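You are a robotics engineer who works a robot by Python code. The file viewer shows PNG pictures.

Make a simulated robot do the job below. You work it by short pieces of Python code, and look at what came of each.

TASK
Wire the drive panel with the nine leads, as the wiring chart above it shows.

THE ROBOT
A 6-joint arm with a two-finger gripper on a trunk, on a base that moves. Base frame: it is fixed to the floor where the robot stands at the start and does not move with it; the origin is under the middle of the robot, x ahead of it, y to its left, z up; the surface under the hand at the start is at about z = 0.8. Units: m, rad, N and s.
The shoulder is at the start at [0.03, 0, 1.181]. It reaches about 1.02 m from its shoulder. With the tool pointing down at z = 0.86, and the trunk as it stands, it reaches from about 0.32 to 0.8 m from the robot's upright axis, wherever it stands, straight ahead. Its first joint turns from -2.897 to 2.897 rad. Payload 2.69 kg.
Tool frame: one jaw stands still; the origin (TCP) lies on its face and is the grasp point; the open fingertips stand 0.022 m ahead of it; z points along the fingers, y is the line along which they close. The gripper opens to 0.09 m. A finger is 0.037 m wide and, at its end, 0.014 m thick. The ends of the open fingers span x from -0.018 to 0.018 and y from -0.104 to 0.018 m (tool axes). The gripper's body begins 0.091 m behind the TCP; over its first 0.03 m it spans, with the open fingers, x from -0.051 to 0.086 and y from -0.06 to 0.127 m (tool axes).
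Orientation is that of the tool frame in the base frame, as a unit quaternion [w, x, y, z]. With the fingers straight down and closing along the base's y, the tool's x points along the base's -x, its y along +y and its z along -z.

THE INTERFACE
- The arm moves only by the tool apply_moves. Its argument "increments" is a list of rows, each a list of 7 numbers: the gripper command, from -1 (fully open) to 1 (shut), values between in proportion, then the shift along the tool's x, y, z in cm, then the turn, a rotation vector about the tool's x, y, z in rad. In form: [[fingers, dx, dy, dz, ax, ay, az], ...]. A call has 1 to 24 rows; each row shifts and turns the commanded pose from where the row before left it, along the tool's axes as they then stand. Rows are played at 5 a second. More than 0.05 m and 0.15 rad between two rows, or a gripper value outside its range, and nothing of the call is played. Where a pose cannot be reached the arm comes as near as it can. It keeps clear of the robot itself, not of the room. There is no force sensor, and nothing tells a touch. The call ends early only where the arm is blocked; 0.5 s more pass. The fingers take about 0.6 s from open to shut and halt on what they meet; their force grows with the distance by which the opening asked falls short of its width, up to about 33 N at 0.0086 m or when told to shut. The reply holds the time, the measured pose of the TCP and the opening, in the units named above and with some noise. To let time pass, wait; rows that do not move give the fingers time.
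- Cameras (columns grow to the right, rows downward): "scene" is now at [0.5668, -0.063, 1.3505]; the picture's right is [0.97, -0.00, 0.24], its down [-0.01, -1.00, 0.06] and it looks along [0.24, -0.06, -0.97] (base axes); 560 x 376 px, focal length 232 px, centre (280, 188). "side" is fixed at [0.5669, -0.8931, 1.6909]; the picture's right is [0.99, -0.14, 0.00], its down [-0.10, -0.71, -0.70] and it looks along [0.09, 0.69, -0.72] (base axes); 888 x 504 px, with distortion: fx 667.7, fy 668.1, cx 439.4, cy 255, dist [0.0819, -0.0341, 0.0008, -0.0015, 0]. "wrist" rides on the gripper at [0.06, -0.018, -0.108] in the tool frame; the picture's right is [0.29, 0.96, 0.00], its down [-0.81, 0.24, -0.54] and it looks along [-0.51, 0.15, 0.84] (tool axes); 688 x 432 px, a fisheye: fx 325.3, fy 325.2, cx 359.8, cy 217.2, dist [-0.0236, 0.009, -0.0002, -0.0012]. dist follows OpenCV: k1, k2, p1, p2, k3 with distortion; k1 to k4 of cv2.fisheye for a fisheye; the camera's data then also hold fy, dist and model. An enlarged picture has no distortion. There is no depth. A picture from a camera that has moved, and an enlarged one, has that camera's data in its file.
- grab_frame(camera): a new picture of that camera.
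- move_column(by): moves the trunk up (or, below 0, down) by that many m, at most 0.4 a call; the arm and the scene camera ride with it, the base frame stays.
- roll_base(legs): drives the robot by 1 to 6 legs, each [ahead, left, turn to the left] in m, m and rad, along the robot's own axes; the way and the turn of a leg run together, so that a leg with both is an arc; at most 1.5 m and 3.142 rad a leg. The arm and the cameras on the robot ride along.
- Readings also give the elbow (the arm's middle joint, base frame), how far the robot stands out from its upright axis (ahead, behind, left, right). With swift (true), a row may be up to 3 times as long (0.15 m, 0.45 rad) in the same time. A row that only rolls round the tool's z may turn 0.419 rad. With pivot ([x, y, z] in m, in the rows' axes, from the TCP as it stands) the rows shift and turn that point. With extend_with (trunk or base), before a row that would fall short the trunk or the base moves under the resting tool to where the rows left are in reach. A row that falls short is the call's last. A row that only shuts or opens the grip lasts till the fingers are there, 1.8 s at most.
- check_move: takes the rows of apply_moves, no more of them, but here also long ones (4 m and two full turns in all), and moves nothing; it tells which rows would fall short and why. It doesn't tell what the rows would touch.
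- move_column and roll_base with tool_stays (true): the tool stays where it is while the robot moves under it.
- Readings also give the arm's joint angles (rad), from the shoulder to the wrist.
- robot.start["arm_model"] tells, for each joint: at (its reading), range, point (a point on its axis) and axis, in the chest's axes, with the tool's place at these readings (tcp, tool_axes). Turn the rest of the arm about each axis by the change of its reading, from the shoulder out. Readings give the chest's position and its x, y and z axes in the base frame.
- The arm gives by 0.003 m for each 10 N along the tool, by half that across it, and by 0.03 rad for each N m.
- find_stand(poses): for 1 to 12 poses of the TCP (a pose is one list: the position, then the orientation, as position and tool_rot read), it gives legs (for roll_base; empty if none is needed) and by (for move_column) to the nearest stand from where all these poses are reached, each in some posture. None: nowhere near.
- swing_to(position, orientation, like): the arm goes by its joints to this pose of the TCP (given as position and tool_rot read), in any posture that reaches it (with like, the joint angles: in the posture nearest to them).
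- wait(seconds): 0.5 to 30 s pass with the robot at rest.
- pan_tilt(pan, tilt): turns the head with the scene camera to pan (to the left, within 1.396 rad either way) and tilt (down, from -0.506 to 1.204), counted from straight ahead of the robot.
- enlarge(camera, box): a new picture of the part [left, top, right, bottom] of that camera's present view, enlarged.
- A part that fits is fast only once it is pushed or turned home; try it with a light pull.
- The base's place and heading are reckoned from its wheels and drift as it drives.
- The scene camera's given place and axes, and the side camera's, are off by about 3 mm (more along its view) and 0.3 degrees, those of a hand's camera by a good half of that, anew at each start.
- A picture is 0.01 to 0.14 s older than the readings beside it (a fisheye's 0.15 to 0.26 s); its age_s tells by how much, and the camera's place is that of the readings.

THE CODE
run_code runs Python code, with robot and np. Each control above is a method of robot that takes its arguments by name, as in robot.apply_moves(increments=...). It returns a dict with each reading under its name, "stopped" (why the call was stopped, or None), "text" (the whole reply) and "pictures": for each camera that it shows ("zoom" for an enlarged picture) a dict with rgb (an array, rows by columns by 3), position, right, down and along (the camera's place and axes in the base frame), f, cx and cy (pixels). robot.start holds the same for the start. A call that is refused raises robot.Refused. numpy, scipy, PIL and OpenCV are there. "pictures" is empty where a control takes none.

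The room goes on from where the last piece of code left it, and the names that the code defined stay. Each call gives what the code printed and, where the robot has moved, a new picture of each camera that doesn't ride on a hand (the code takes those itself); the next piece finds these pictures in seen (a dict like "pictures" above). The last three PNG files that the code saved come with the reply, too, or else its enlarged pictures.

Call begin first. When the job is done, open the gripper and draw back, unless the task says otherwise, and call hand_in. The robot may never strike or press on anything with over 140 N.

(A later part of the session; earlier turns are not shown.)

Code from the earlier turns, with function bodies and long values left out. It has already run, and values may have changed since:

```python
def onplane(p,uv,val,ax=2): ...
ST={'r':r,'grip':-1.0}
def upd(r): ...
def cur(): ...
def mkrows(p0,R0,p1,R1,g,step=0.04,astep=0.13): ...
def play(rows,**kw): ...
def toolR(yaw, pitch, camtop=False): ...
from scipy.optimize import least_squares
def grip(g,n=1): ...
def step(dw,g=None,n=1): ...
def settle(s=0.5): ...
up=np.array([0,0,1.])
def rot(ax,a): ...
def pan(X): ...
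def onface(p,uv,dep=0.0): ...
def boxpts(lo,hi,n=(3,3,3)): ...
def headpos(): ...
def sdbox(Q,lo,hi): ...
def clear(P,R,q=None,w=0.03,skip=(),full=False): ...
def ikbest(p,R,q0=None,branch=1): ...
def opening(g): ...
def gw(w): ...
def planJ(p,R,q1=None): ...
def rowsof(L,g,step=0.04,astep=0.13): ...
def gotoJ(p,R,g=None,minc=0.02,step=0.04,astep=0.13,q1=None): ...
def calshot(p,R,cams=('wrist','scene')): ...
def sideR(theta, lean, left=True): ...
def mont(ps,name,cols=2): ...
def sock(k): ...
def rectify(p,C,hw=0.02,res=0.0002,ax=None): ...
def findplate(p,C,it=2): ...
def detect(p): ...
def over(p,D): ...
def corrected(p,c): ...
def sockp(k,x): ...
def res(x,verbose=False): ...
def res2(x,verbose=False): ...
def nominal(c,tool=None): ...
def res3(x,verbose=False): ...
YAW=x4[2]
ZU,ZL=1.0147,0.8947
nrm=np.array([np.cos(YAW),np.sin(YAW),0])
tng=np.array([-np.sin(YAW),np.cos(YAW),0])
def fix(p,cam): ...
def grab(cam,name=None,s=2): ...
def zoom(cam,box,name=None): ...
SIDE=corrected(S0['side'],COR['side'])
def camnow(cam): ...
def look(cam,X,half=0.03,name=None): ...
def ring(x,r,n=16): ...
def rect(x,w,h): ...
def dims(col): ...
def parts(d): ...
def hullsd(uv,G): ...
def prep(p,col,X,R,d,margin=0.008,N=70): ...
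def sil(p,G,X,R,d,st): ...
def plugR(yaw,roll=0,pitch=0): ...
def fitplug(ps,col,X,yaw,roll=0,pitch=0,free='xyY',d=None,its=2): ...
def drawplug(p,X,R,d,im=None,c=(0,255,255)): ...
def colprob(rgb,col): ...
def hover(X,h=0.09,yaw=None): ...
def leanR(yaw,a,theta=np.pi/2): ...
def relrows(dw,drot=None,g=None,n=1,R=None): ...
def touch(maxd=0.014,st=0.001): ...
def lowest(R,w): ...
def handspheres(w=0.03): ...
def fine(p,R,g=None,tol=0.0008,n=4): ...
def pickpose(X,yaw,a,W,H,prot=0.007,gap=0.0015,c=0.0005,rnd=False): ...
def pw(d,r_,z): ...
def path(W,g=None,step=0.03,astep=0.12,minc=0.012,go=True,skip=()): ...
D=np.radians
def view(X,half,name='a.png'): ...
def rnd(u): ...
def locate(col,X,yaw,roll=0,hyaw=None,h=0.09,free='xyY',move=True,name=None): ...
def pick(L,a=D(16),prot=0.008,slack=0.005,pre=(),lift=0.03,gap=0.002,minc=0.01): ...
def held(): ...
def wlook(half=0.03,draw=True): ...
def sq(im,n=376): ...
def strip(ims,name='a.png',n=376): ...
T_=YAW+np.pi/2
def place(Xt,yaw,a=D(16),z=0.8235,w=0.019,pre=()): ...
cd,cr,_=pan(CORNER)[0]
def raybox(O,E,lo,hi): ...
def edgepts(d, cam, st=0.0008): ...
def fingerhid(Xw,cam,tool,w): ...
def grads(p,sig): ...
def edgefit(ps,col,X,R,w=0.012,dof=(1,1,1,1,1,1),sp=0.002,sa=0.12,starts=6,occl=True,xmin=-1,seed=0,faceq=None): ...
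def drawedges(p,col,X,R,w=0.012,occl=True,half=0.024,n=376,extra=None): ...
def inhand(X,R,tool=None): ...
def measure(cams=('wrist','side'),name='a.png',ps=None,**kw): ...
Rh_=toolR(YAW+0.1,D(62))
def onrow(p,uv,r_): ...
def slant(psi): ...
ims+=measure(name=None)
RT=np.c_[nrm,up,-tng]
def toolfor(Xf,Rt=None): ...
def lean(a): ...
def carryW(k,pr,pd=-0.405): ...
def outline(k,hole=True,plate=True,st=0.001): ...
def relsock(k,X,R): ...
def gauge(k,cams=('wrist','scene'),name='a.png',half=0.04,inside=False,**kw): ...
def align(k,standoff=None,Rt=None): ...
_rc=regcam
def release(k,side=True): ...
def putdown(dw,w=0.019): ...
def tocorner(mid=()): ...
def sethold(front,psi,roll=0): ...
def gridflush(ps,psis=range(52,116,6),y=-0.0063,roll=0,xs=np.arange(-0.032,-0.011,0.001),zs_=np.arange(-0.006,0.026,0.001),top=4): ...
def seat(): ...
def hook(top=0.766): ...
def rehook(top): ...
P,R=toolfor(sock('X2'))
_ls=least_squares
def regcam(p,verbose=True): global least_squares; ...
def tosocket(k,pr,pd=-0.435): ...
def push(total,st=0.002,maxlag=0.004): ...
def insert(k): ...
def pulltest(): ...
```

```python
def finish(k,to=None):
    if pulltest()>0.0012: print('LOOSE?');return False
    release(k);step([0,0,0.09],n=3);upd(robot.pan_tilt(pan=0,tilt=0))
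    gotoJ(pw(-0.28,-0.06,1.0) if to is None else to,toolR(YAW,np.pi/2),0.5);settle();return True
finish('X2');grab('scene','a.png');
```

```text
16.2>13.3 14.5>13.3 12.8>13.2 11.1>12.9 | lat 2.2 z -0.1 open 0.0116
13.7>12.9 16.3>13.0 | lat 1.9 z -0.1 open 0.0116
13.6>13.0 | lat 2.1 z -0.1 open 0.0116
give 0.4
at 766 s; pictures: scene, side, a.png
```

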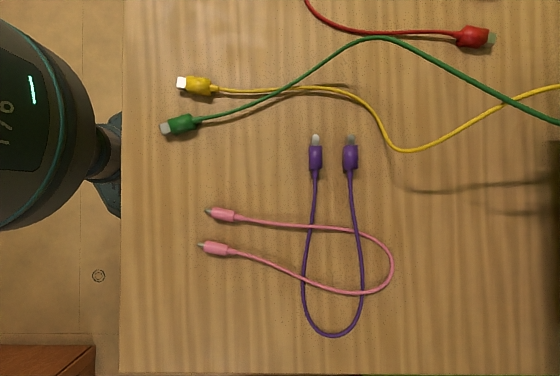

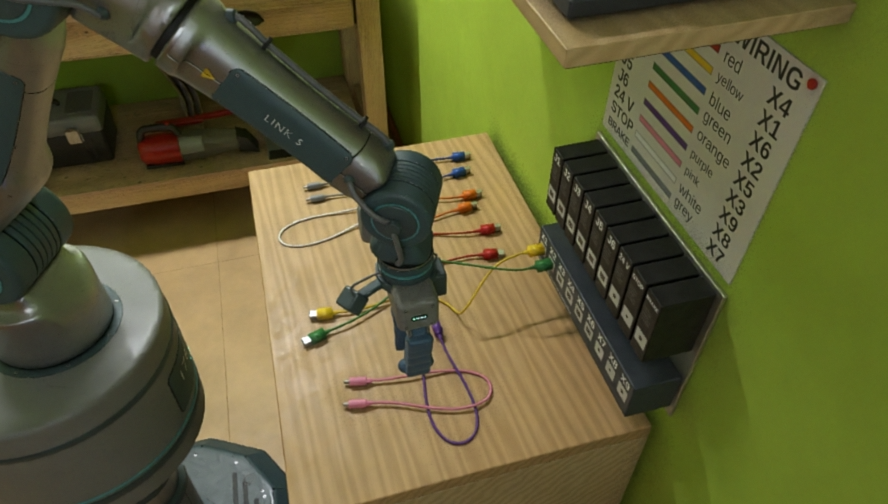

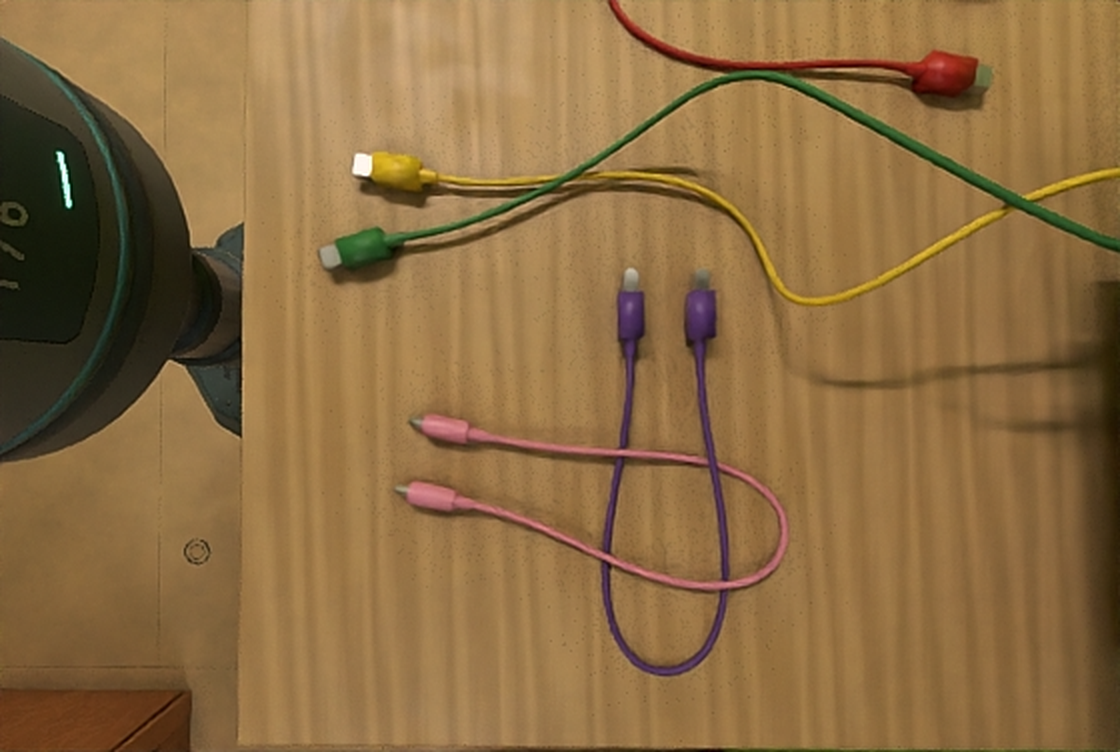

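```python
hs=fix(seen['scene'],'scene');Xk=onplane(hs,(204,247),0.8065)
Lk=locate('pink',Xk,YAW+np.pi-0.18)
for a in (14,17):
    P,R=pickpose(Lk['X'],Lk['yaw'],D(a),.013,.013,rnd=True);print(ikbest(P,R))
pick(Lk,a=D(17),prot=0.006,slack=0.0045);strip([Lk['im'],wlook()[1]])
```

```text
pink {'x': 0.5066, 'y': -0.3327, 'z': 0.8065, 'Y': 3.0877, 'r': 0.0, 'p': 0.0, 'rms': 0.064} [-0.3644 -0.0071  0.8065]
[ 0.2646  0.6661  0.      2.1836 -0.7464  0.3642 -2.5079]
[ 0.235   0.6743  0.      2.1846 -0.8569  0.3976 -2.3744]
pick err [-0.0011 -0.0016  0.0004] dz 0 opening 0.0058 0.0001 (('body', 'table'), 0.0908)
at 783 s; pictures: scene, side, a.png
```

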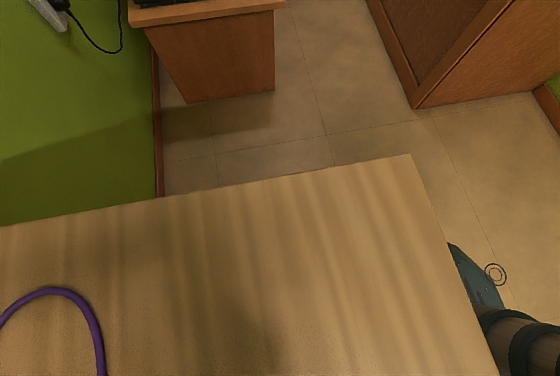

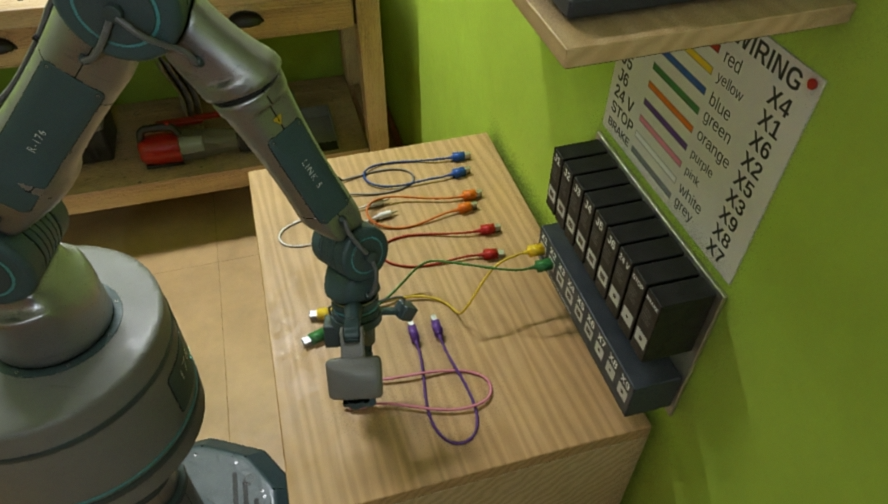

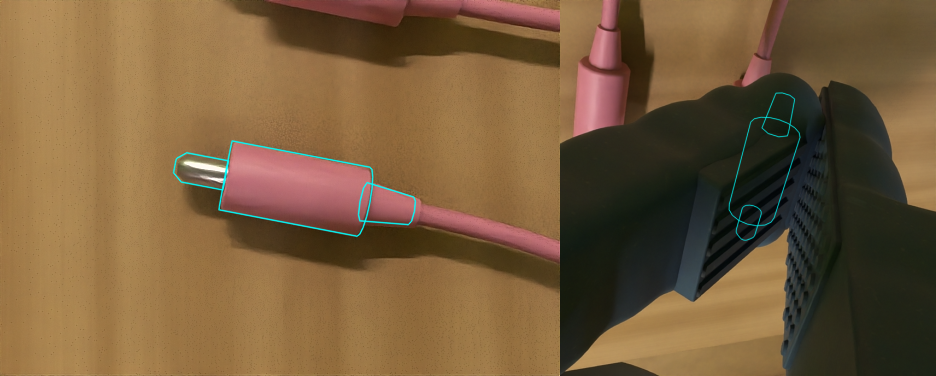

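```python
def pickround(L,prot=0.006,a0=D(16),a1=D(23),wf=0.008,lift=0.02,minc=0.01,show=True):
    W_=dims(L['col'])['W']
    P,R=pickpose(L['X'],L['yaw'],a0,W_,W_,prot,0.0012,0.0003,True);P1,R1=pickpose(L['X'],L['yaw'],a1,W_,W_,prot,0.0,-0.0005,True)
    gotoJ(P-R[:,2]*0.02+[0,0,0.05],R,gw(W_+0.005),minc=minc);fine(P-R[:,2]*0.016,R,n=4,tol=0.0006)
    step(R[:,2]*0.016,n=2);settle();e=cur()[0]-P
    if e[2]>0.003: step(-R[:,2]*0.03,n=2);raise Exception(f'blocked {e}')
    grip(gw(W_+0.0008),2)
    play(mkrows(P+e*0.6,R,P1,R1,ST['grip'],0.003,0.04));settle();e1=cur()[0]-P1
    ST['hold']=dict(col=L['col'],X=R1.T@(L['X']-P1),R=R1.T@plugR(L['yaw']))
    ims=[wlook(0.025)[1]] if show else []
    r=grip(gw(wf),2);o1=r['opening'];settle(1);o2=ST['r']['opening']
    step([0,0,lift],n=2);settle(1);print('err',e,e1,'opening',o1,o2,ST['r']['opening'])
    return ims+[wlook(0.025)[1]]
ST['hold']=None;grip(0.6);step([0,0,0.04],n=2)
Lk=locate('pink',Lk['X'],Lk['yaw'],hyaw=YAW+np.pi*0.85)
strip([Lk['im']]+pickround(Lk))
```

```text
pink {'x': 0.5063, 'y': -0.3355, 'z': 0.8065, 'Y': 3.0715, 'r': 0.0, 'p': 0.0, 'rms': 0.0709} [-0.3651 -0.0098  0.8065]
err [-0.0004  0.0011  0.0001] [0.0008 0.0018 0.0018] opening 0.0104 0.0104 0.0104
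at 800 s; pictures: scene, side, a.png
```

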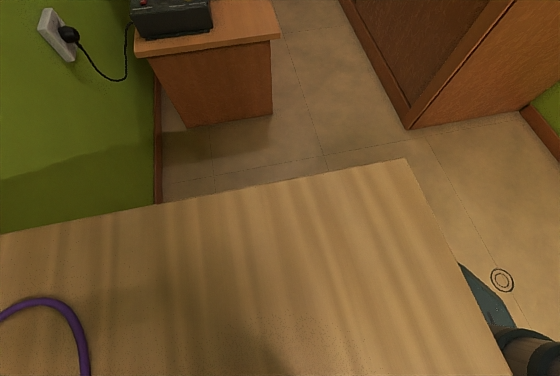

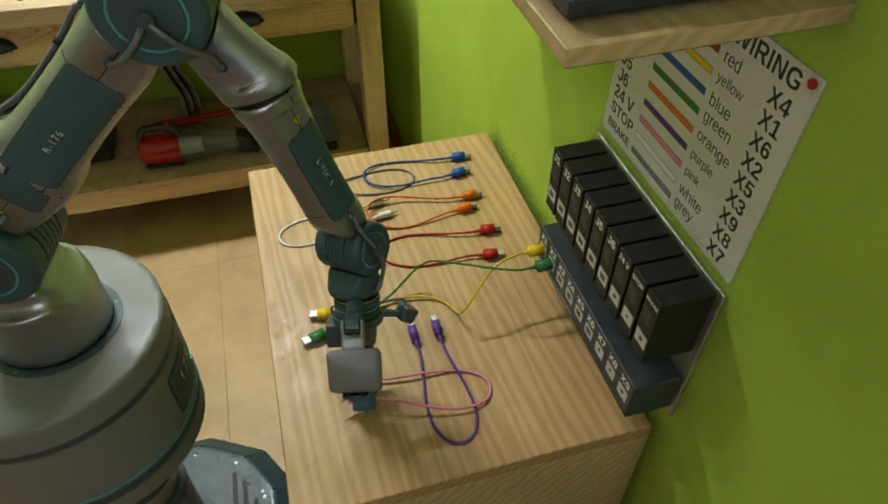

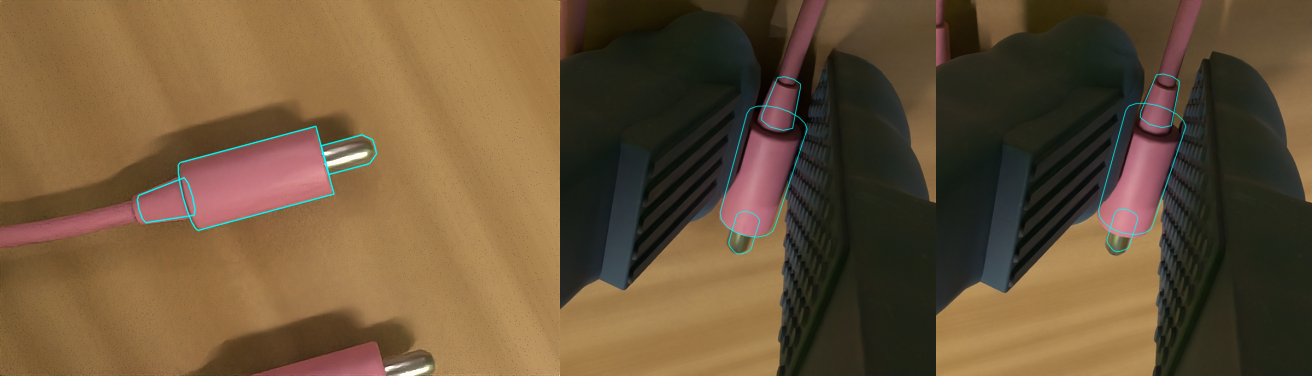

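```python
W=[(pw(-0.33,-0.02,0.95),leanR(YAW+2.6,D(10),D(90))),(pw(-0.24,-0.03,1.06),leanR(T_+0.2,0,D(70))),(pw(-0.13,-0.02,1.14),leanR(T_,0,D(30)))]
W2=[(pw(-0.10,-0.01,1.22),leanR(T_,0,D(10))),(pw(-0.12,0.0,1.295),leanR(T_,0,D(0)))]
print(path(W+W2,go=False))
path(W,step=0.012);settle(1);ims=[view(pw(-0.22,0.0,0.84),0.13,None)['rgb']];print(ST['r']['opening'])
path(W2,step=0.01);settle(2);ims.append(view(pw(-0.22,0.0,0.84),0.13,None)['rgb']);print(ST['r']['opening']);strip(ims)
```

```text
Traceback (most recent call last):
  File "code82", line 3, in <module>
    print(path(W+W2,go=False))
          ~~~~^^^^^^^^^^^^^^^
  File "code39", line 10, in path
    if e>0.001 or np.abs(q2-q).max()>0.7: raise Exception(f'path fails near {pan(Pi)} q {q2} e {e:.4f}')
                                          ^^^^^^^^^^^^^^^^^^^^^^^^^^^^^^^^^^^^^^^^^^^^^^^^^^^^^^^^^^^^^^
Exception: path fails near [[-0.11   -0.0133  1.1933]] q [ 0.5581  0.9881  0.      0.777   1.136   2.0071 -1.9533] e 0.0095
at 800 s; pictures: none, as the robot has not moved
```

```python
W=[(pw(-0.33,-0.02,0.95),leanR(YAW+2.6,D(10),D(90))),(pw(-0.24,-0.03,1.06),leanR(T_,0,D(70))),(pw(-0.13,-0.02,1.14),leanR(T_-0.5,0,D(30)))]
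W2=[(pw(-0.10,-0.01,1.22),leanR(T_-0.5,0,D(10))),(pw(-0.12,0.0,1.295),leanR(T_-0.5,0,D(0)))]
print(path(W+W2,go=False))
path(W,step=0.012);settle(1);ims=[view(pw(-0.22,0.0,0.84),0.13,None)['rgb']];print(ST['r']['opening'])
path(W2,step=0.01);settle(2);ims.append(view(pw(-0.22,0.0,0.84),0.13,None)['rgb']);print(ST['r']['opening']);strip(ims)
```

```text
(array([ 0.6199,  0.6145,  0.    ,  1.3805,  1.5192,  1.6851, -1.998 ]), (('fixed', 'table'), 0.0447), np.float64(0.5262705487028926))
0.0104
0.0104
at 816 s; pictures: scene, side, a.png
```

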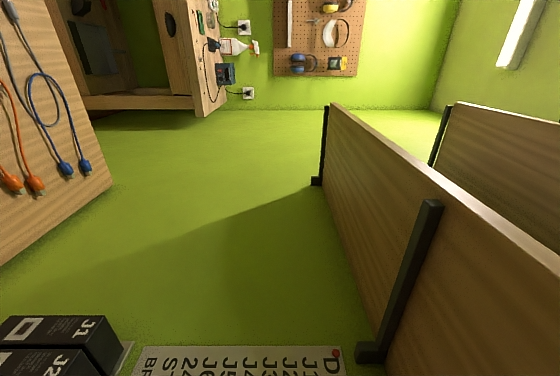

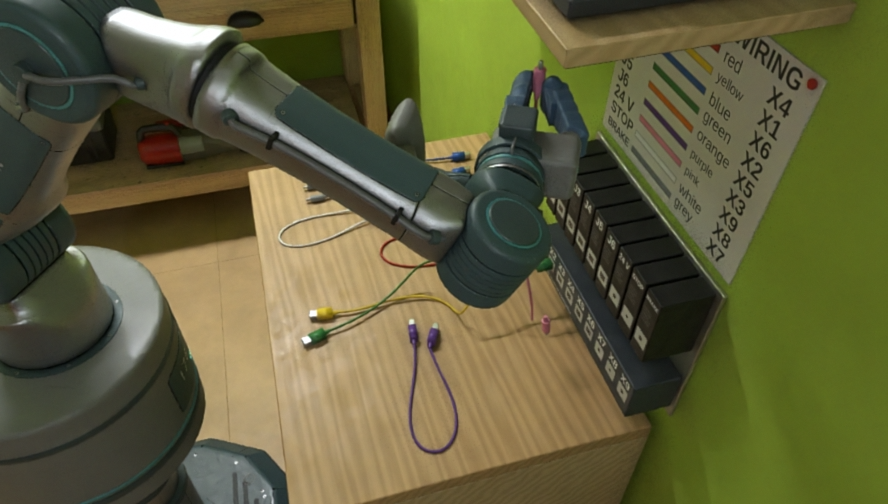

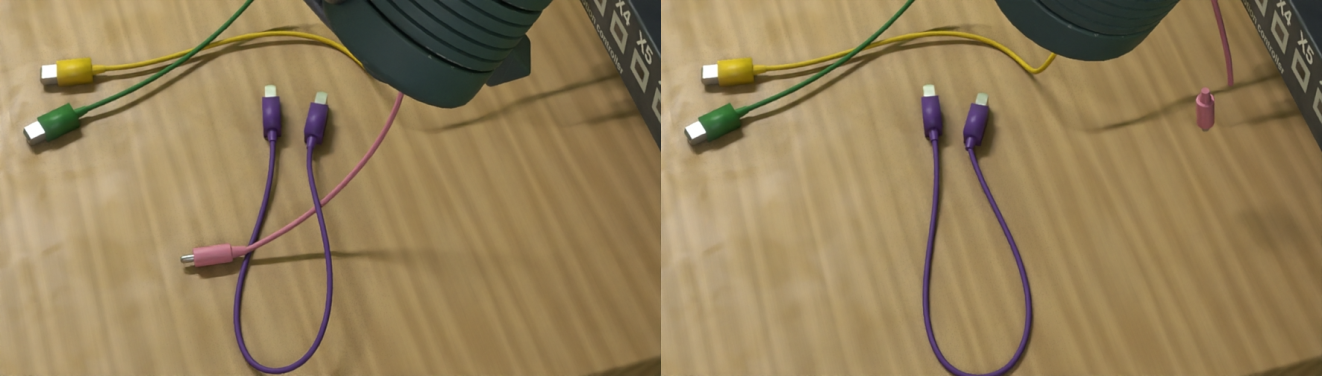

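```python
settle(3)
W=[(pw(-0.27,0.0,1.30),leanR(T_-0.5,0,D(30))),(pw(-0.27,0.255,1.30),leanR(YAW+0.6,0,D(45)))]
W3=[(pw(-0.25,0.255,1.25),leanR(YAW+0.5,0,D(45))),(pw(-0.30,0.255,1.225),leanR(YAW+0.4,0,D(50))),(pw(-0.36,0.265,1.16),leanR(YAW+0.3,0,D(60))),(pw(-0.38,0.28,1.08),leanR(YAW+0.1,0,D(75))),(pw(-0.34,0.30,0.95),leanR(YAW,D(15),D(90)))]
print(path(W+W3,go=False))
path(W,step=0.012);settle(8);im=view(pw(-0.27,0.255,0.86),0.08,None)['rgb'];path(W3,step=0.01);settle(1);print(ST['r']['opening'])
strip([im,view(pw(-0.33,0.26,0.82),0.09,None)['rgb']])
```

```text
(array([-0.2136,  0.3416,  0.    ,  2.227 ,  0.4852,  0.5718, -0.2022]), (('dark', 'shelf'), 0.048), np.float64(0.539777046641168))
0.0101
at 852 s; pictures: scene, side, a.png
```

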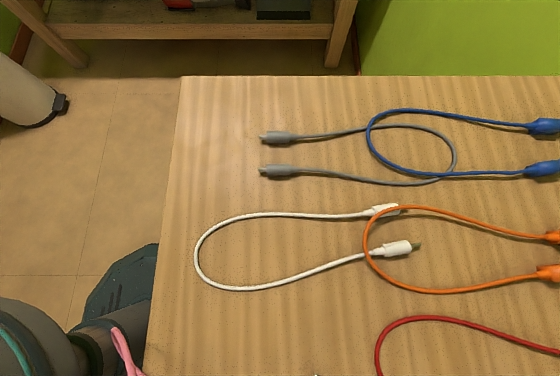

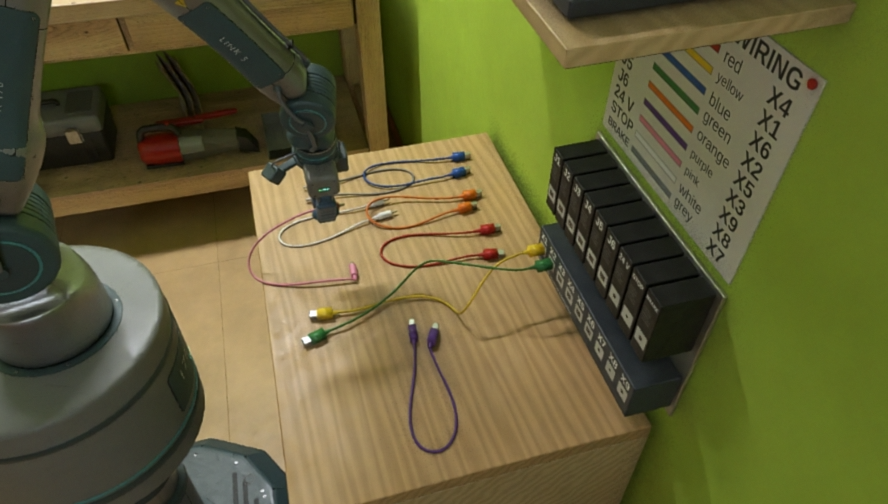

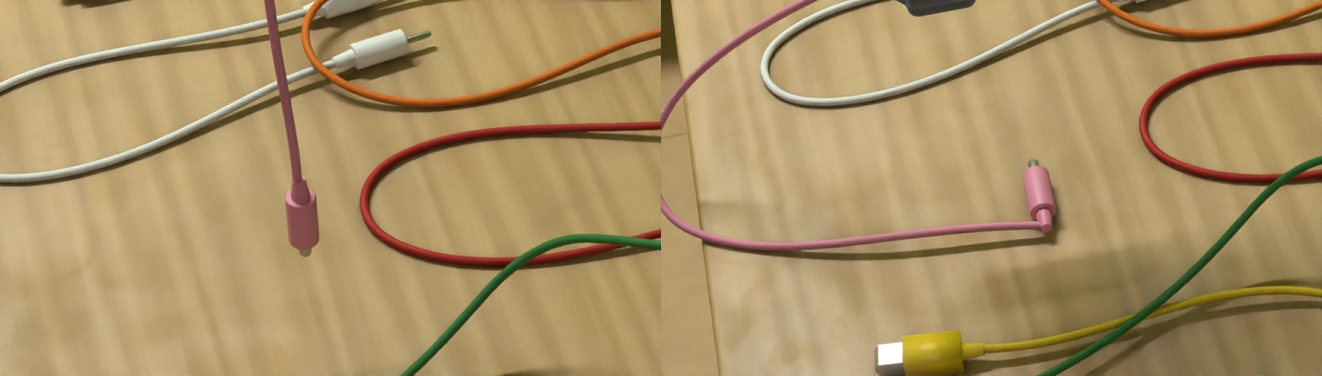

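```python
P,R=pickpose(pw(-0.268,0.32,0),YAW,D(18),.013,.013,0.006,0,0.0015,True)
path([(P+[0,0,0.06],R),(P+[0,0,0.01],R)],step=0.015,minc=0.003);settle();step(P-cur()[0]);settle()
grip(gw(0.017),2);ST['hold']=None;step(-R[:,2]*0.012+R[:,1]*0.0015);step(-R[:,2]*0.03,n=2);step([0,0,0.07],n=2)
Lp=locate('purple',onplane(SIDE,(435,329),0.8075),T_-0.2)
strip([Lp['im']])
```

```text
purple {'x': 0.6522, 'y': -0.2132, 'z': 0.8075, 'Y': 1.2333, 'r': 0.0, 'p': 0.0, 'rms': 0.1259} [-0.2037  0.091   0.8075]
at 863 s; pictures: scene, side, a.png
```

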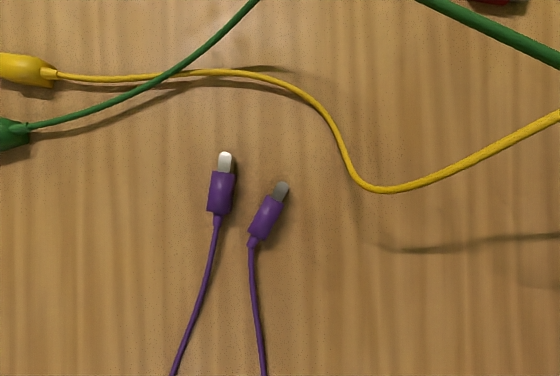

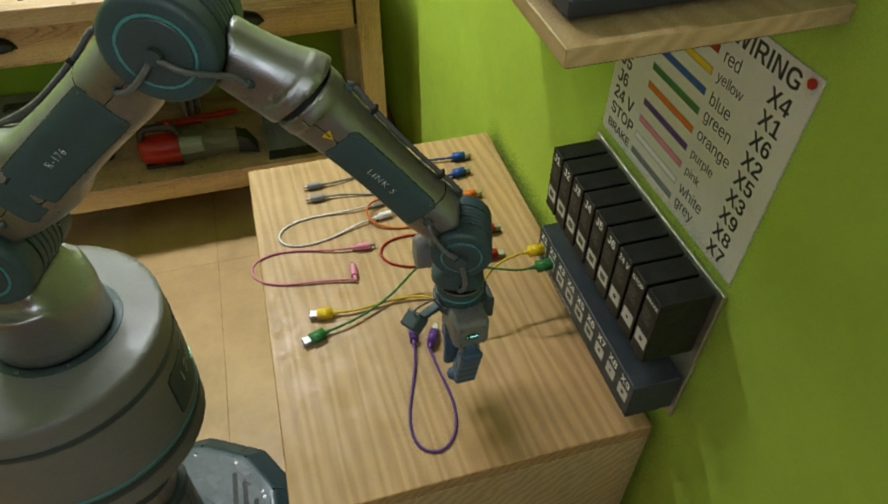

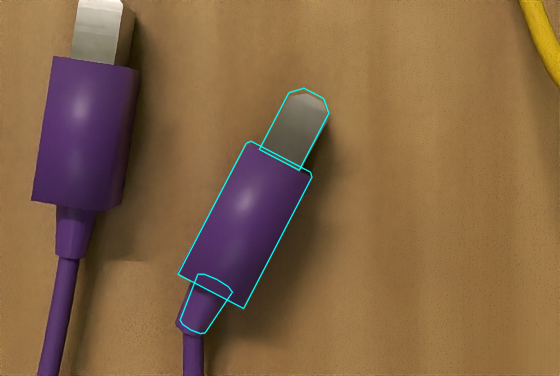

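```python
def slide(C,yaw,dw,H=0.015,press=0.0013):
    R=toolR(yaw,np.pi/2);P=np.array([C[0],C[1],0.8+H+0.022])-R[:,1]*0.008
    gotoJ(P+[0,0,0.04],R,1);fine(P+[0,0,0.005],R,n=3);step([0,0,-0.005-press]);settle();z=cur()[0][2]
    step(dw,n=max(2,int(np.linalg.norm(dw)/0.006)));settle();print('slide z',round(z-P[2],4),round(cur()[0][2]-P[2],4));step([0,0,0.05],n=3)
C=onplane(Lp['p'],(78,130),0.815)
slide(C,T_-0.1,-0.025*nrm)
Lp=locate('purple',Lp['X'],Lp['yaw']);strip([Lp['im']])
```

```text
slide z 0.0003 -0.0002
purple {'x': 0.6522, 'y': -0.2131, 'z': 0.8075, 'Y': 1.2364, 'r': 0.0, 'p': 0.0, 'rms': 0.1224} [-0.2036  0.0911  0.8075]
at 877 s; pictures: scene, side, a.png
```

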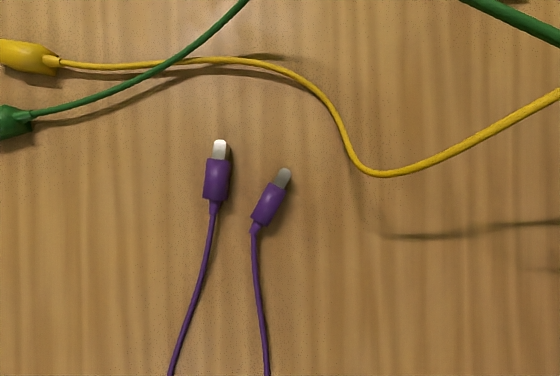

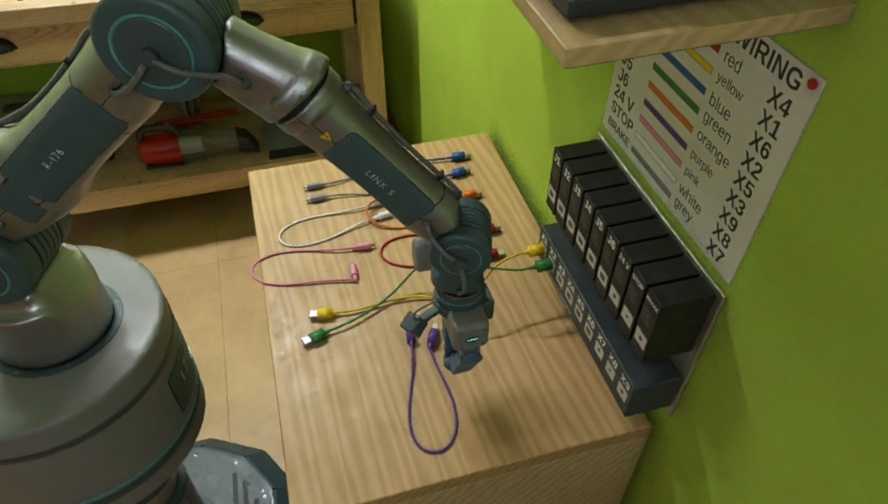

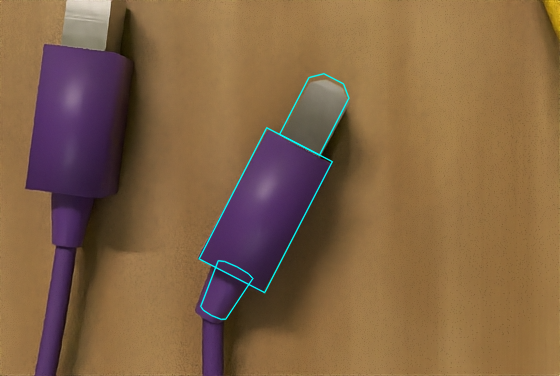

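```python
C=onplane(Lp['p'],(197,20),0.815);R=toolR(T_-0.1,np.pi/2);P=np.array([C[0],C[1],0.8+0.007+0.022])-R[:,1]*0.009
gotoJ(P+[0,0,0.05],R,1);fine(P+[0,0,0.014],R,n=3);step([0,0,-0.014],n=2);settle();print(cur()[0]-P)
step(-0.028*nrm-0.004*tng,n=5);step(0.003*nrm);step([0,0,0.05],n=3)
Lp=locate('purple',Lp['X'],Lp['yaw']);strip([Lp['im']])
```

```text
[-0.0004  0.0015  0.0004]
purple {'x': 0.6521, 'y': -0.2132, 'z': 0.8075, 'Y': 1.2352, 'r': 0.0, 'p': 0.0, 'rms': 0.122} [-0.2037  0.091   0.8075]
at 892 s; pictures: scene, side, a.png
```

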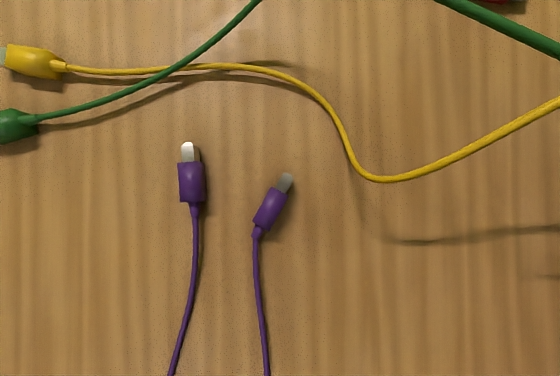

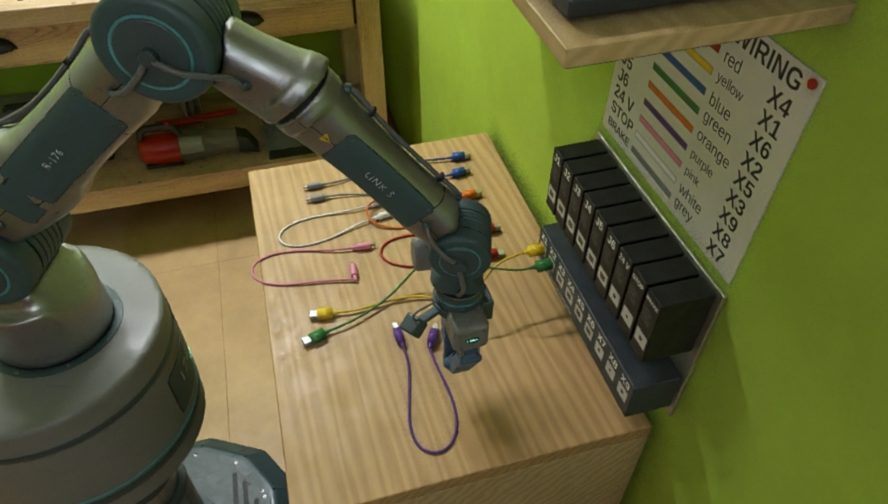

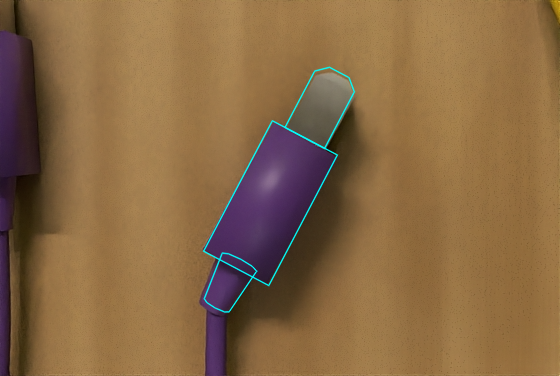

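```python
pick(Lp,prot=0.009)
tocorner([(pw(-0.25,0.06,0.97),leanR(Lp['yaw'],D(8),D(90))),(pw(-0.27,0.08,1.14),leanR(YAW+1.0,0,D(75))),(pw(-0.28,0.11,1.30),leanR(YAW+0.9,0,D(50)))])
if seat(): strip(hook(0.7695))
```

```text
pick err [-0.0002  0.0005  0.0005] dz 0 opening 0.0124 0.0124 (('body', 'table'), 0.0924)
seat [19.9, 17.9, 17.3, 17.7, 12.7, 12.3, 11.9, 10.2, 8.5, 8.5] [6.6 0.3 8.5] 0.0125
in hand {'front': array([-26. ,  -6.1,   6.8]), 'psi': np.float64(89.6), 'skew': np.float64(-0.5), 'roll': np.float64(1.5)} score 0.66
tip top 0.7645
in [-25.3   0.3  -8.1]
up [-24.    0.8  12.3] 0.0117
in hand {'front': array([-22.7,  -6.3,  15.2]), 'psi': np.float64(65.5), 'skew': np.float64(-2.9), 'roll': np.float64(2.3)} score 0.558
at 965 s; pictures: scene, side, a.png
```

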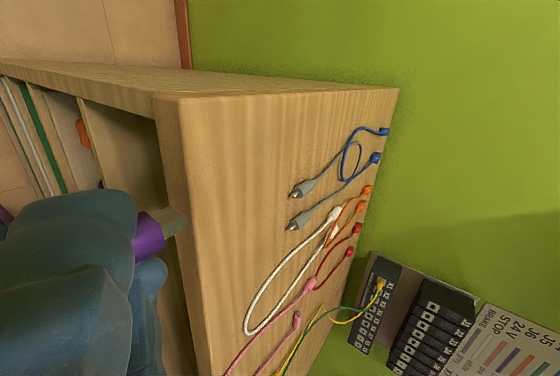

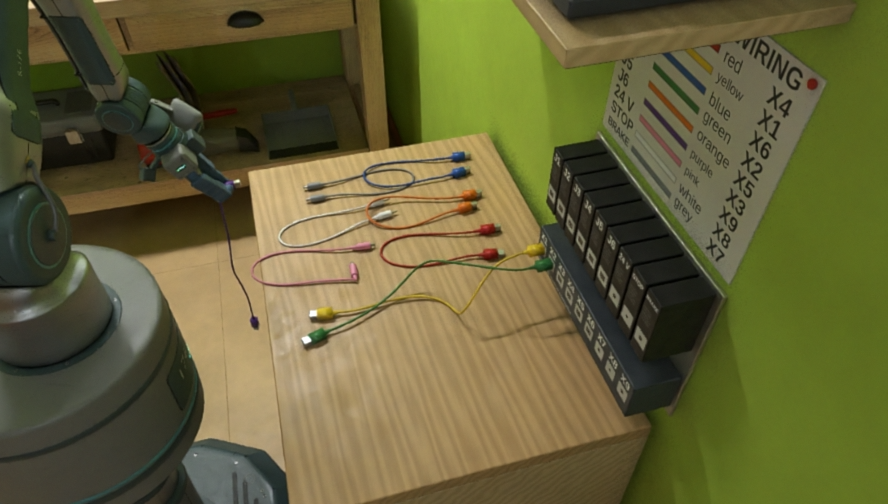

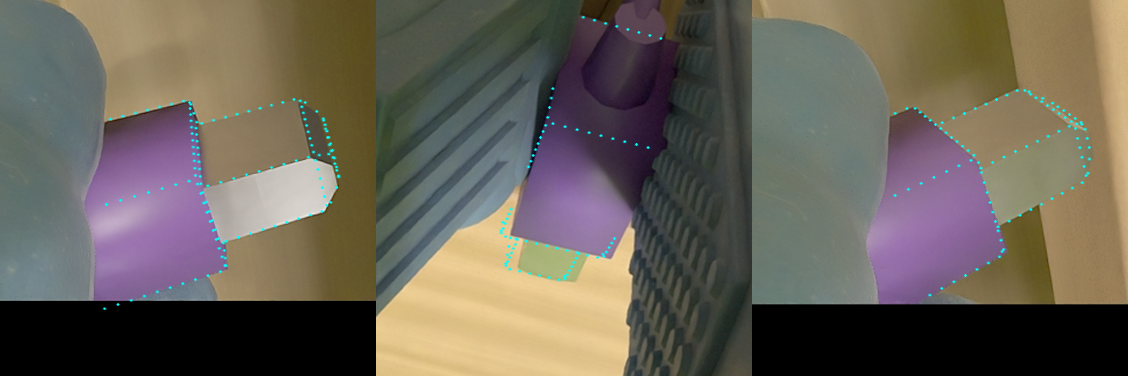

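```python
def flatten():
    h=ST['hold'];e=h['R'][:,0];sethold([h['X'][0],-0.0058,h['X'][2]],np.arctan2(-e[0],e[2]))
def carryW(k,pr,pd=-0.425,weak=None):
    weak=ST.get('weak',False) if weak is None else weak
    r_=pan(sock(k))[0,1];o=0.035 if weak else 0.09;zt=1.235 if weak else 1.20
    W1=[toolfor(pw(cd-0.03,0.57,1.0),lean(D(90))),toolfor(pw(cd-0.02,0.57,1.28),lean(D(90)))]
    W2=[toolfor(pw(-0.36,0.40,1.29),rot(up,0.3)@lean(D(80))),toolfor(pw(pd+o,pr,1.28),rot(up,0.2)@lean(D(35)))]
    f=lambda t:pr+(r_-pr)*t
    W3=[toolfor(pw(pd+o,pr,zt),rot(up,0.2)@lean(D(35))),toolfor(pw(pd+o+0.07,f(.2),zt-0.02),rot(up,0.1)@lean(D(30))),toolfor(pw(pd+0.23,f(.5),1.12),lean(D(20))),toolfor(pw(pd+0.32,f(.8),0.99),lean(D(10))),toolfor(pw(-0.055,r_,ZL+0.01),RT)]
    return W1,W2,W3
flatten();ST['weak']=True
tosocket('X3',0.07,-0.42);
```

```text
(array([ 0.4956,  1.2448,  0.    ,  1.2974,  1.5108,  1.6145, -0.9698]), (('fixed', 'table'), 0.0433), np.float64(0.4550453700584913))
reg wrist 171 [-0.3 -0.3  0.2  1.8 -0.7  0.1] med 0.04
reg scene 182 [-0.8  0.5  0.1  0.2 -1.5 -0.6] med 0.03
hand {'front': array([-23.4,  -6.5,  16.2]), 'psi': np.float64(65.7), 'skew': np.float64(-0.7), 'roll': np.float64(1.1)} score 0.653
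X3 {'tip': [-5.3, 0.8, -1.0], 'front': [-18.7, 0.8, -0.8], 'yaw': 0.0, 'pitch': -1.0, 'roll': 0.9}
at 1000 s; pictures: scene, side, a.png
```

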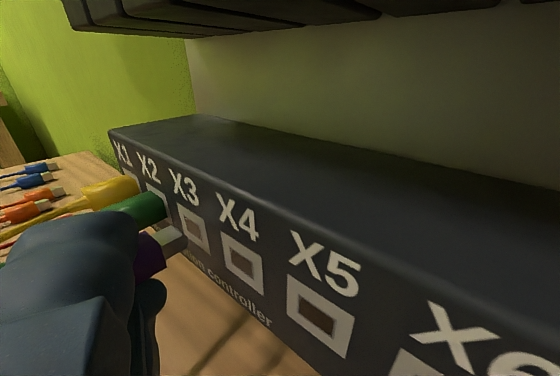

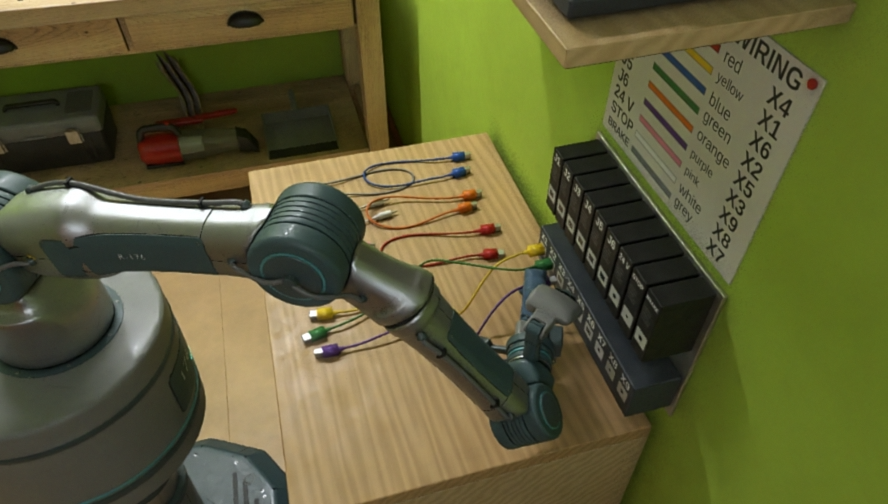

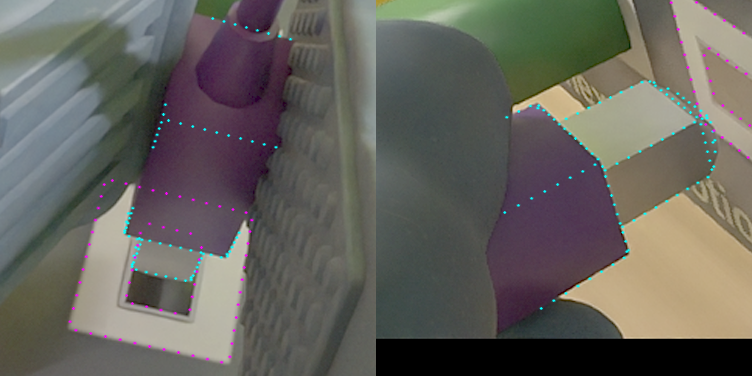

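```python
def doinsert(k,to=None):
    ims=insert(k);f=relsock(k,*ST['meas'])['front']
    if f[0]>-0.7: 
        if finish(k,to): ims.append(look('side',sock(k)-nrm*0.02,0.02)['rgb'][:,150:750]);strip(ims)
    else: print('NOT HOME')
doinsert('X3',pw(-0.2,0.17,1.02))
```

```text
-0.3>-0.9 1.3>0.2 3.0>2.6 4.7>4.3 6.4>5.3 8.0>7.6 | lat 0.4 z 1.1 open 0.0115
10.0>7.7 12.0>10.0 14.0>12.2 15.9>12.9 17.9>14.2 | lat 1.0 z -0.0 open 0.0115
reg wrist 149 [-0.7  0.2 -1.   1.2 -0.3  2.2] med 0.04
reg scene 83 [-0.5  0.3 -0.2 -0.8 -1.4 -0.8] med 0.02
hand {'front': array([-24.6,  -6.5,  15.1]), 'psi': np.float64(69.6), 'skew': np.float64(-0.5), 'roll': np.float64(1.5)} score 0.557
X3 {'tip': [14.8, -1.3, -0.2], 'front': [1.4, -0.4, -0.2], 'yaw': -3.8, 'pitch': 0.0, 'roll': 0.7}
15.9>14.2 13.9>14.1 12.0>13.9 | lat 1.5 z -0.1 open 0.0115
14.6>14.0 17.2>14.1 | lat 1.2 z -0.0 open 0.0115
14.5>14.1 | lat 1.4 z -0.0 open 0.0115
give 0.2
at 1031 s; pictures: scene, side, a.png
```

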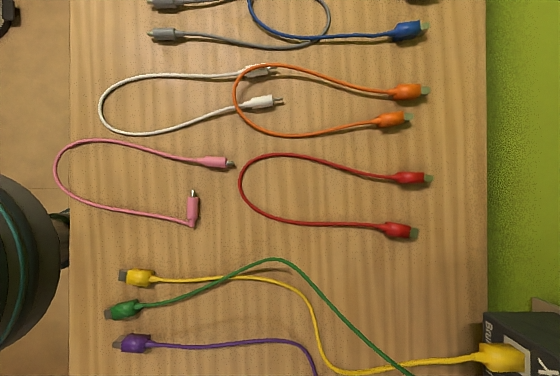

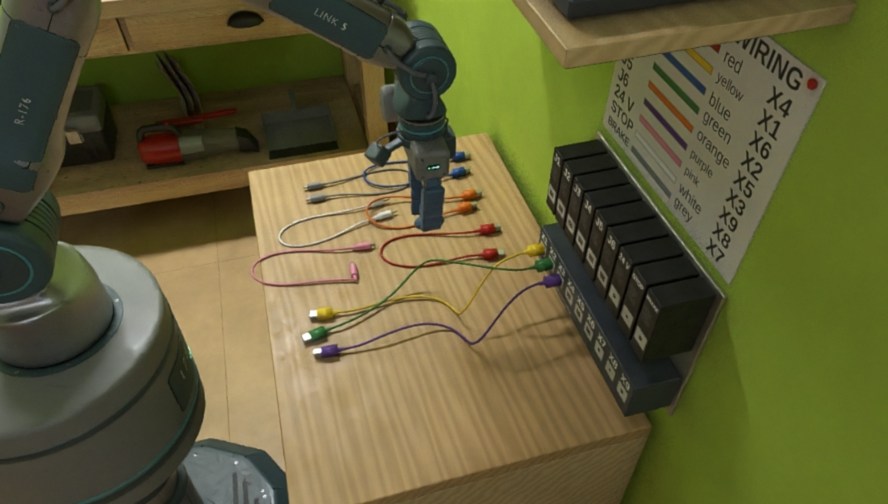

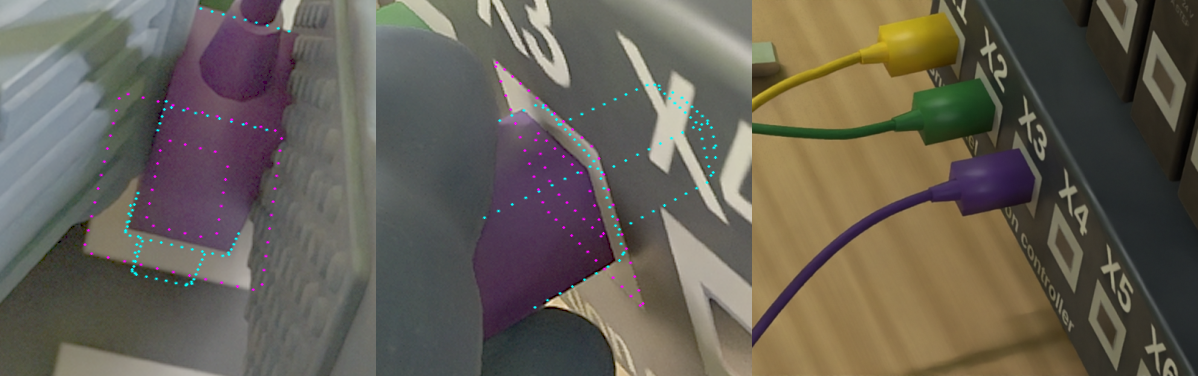

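```python
COL={'J1':'red','X4':'red','J2':'yellow','X1':'yellow','J3':'blue','X6':'blue','J4':'green','X2':'green','J5':'orange','X5':'orange','J6':'purple','X3':'purple','24V':'pink','X9':'pink','STOP':'white','X8':'white','BRAKE':'grey','X7':'grey'}
def gaps(ks,p=None,name='a.png'):
    p=p or regcam(look('side',np.mean([sock(k) for k in ks],0)-nrm*0.012,0.02+0.013*len(ks)),False);ims=[];out={}
    for k in ks:
        col=COL[k];X,R,s=edgefit([p],col,sock(k),RT,dof=(1,0,0,1,1,1),starts=3,sp=0.0015,sa=0.02,occl=False,faceq=-0.002)
        out[k]=round(float((X-sock(k))@nrm*1000),1);ims.append(drawedges(p,col,X,R,occl=False,half=0.032,n=260))
    print('depth of shoulder (mm)',out)
    if name: strip(ims,name,260)
    return ims
gaps(['X1','X2','X3']);
```

```text
depth of shoulder (mm) {'X1': 0.2, 'X2': 0.6, 'X3': 0.9}
at 1031 s; pictures: a.png
```

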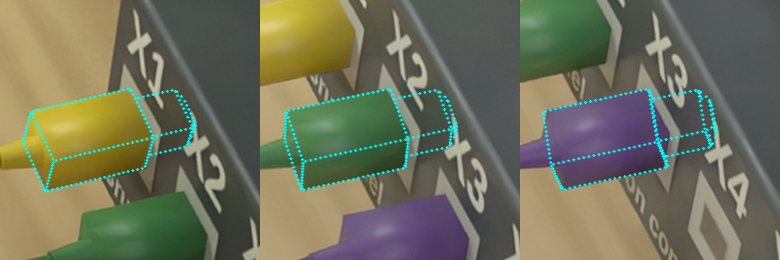

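```python
def gaps(ks,p=None,name='a.png'):
    p=p or regcam(look('side',np.mean([sock(k) for k in ks],0)-nrm*0.012,0.02+0.013*len(ks)),False);ims=[];out={}
    for k in ks:
        col=COL[k];X,R,s=edgefit([p],col,sock(k)-nrm*0.0005,RT,dof=(1,0,0,0,0,0),starts=4,sp=0.003,occl=False,faceq=0.0012)
        out[k]=round(float((X-sock(k))@nrm*1000),1);ims.append(drawedges(p,col,X,R,occl=False,half=0.032,n=260))
    print('depth of shoulder (mm)',out)
    if name: strip(ims,name,260)
    return ims
ims=gaps(['X1','X2','X3'],name=None)
hs=fix(seen['scene'],'scene')
Lr=locate('red',onplane(hs,(423,179),0.8075),YAW,hyaw=YAW-np.pi/2)
strip(ims+[Lr['im']],n=260)
```

```text
depth of shoulder (mm) {'X1': 0.1, 'X2': -0.2, 'X3': 0.0}
red {'x': 0.7978, 'y': 0.0159, 'z': 0.8075, 'Y': 0.106, 'r': 0.0, 'p': 0.0, 'rms': 0.1545} [-0.0277  0.2976  0.8075]
at 1035 s; pictures: scene, side, a.png
```

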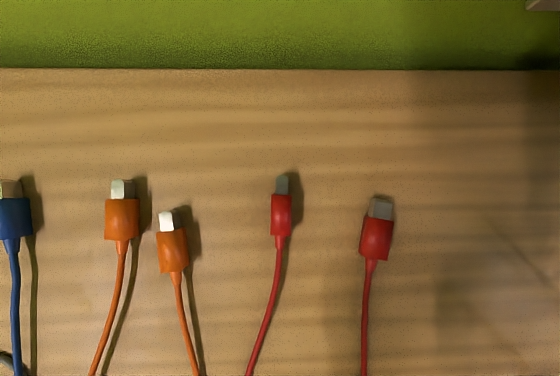

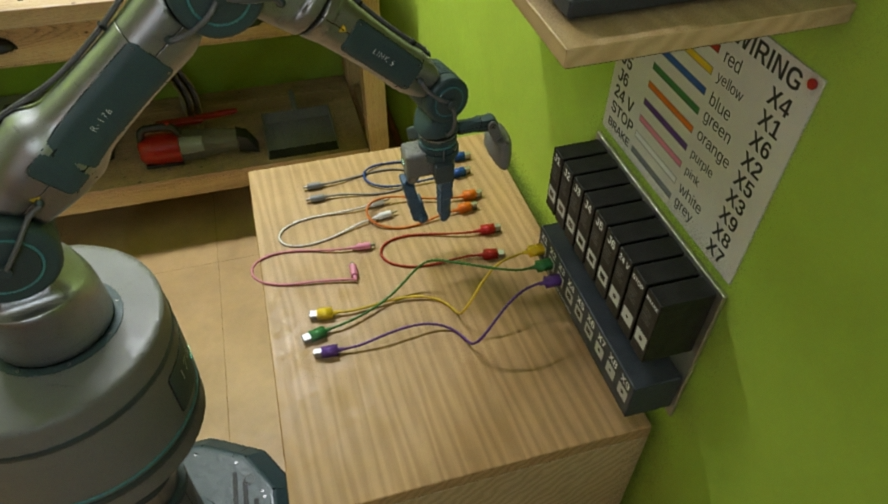

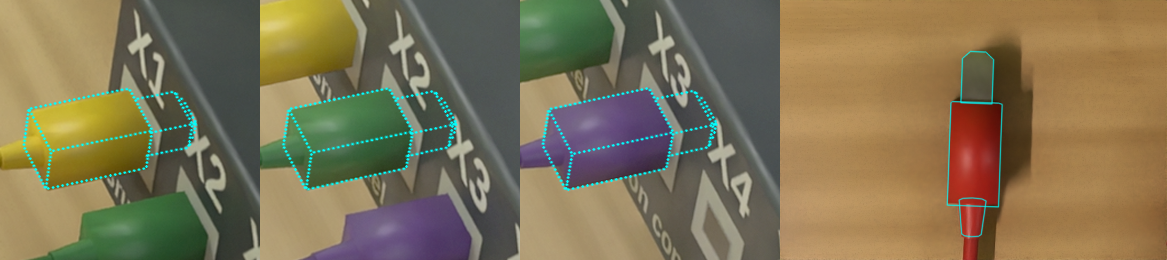

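```python
pick(Lr,a=D(13),prot=0.009,minc=0.008)
tocorner([(pw(-0.12,0.29,0.97),leanR(YAW,D(5),D(88))),(pw(-0.15,0.29,1.12),leanR(YAW-0.1,0,D(60))),(pw(-0.17,0.30,1.24),leanR(YAW-0.2,0,D(35))),(pw(-0.23,0.33,1.30),leanR(YAW-0.2,0,D(35)))])
if seat(): strip(hook(0.769))
```

```text
pick err [-0.0009 -0.0005  0.0003] dz 0 opening 0.0125 0.0125 (('wrist', 'mods'), 0.0403)
seat [20.8, 17.0, 16.1, 15.9, 14.2, 11.3, 10.9, 9.0, 8.9] [5.9 0.9 8.9] 0.0123
in hand {'front': array([-28.8,  -6.4,   5.7]), 'psi': np.float64(89.8), 'skew': np.float64(-0.7), 'roll': np.float64(1.7)} score 0.673
tip top 0.7657
in [-22.8   1.9  -9.3]
up [-25.4   1.7  13.8] 0.0121
in hand {'front': array([-25. ,  -6. ,  17.8]), 'psi': np.float64(61.7), 'skew': np.float64(-1.2), 'roll': np.float64(2.6)} score 0.605
at 1107 s; pictures: scene, side, a.png
```

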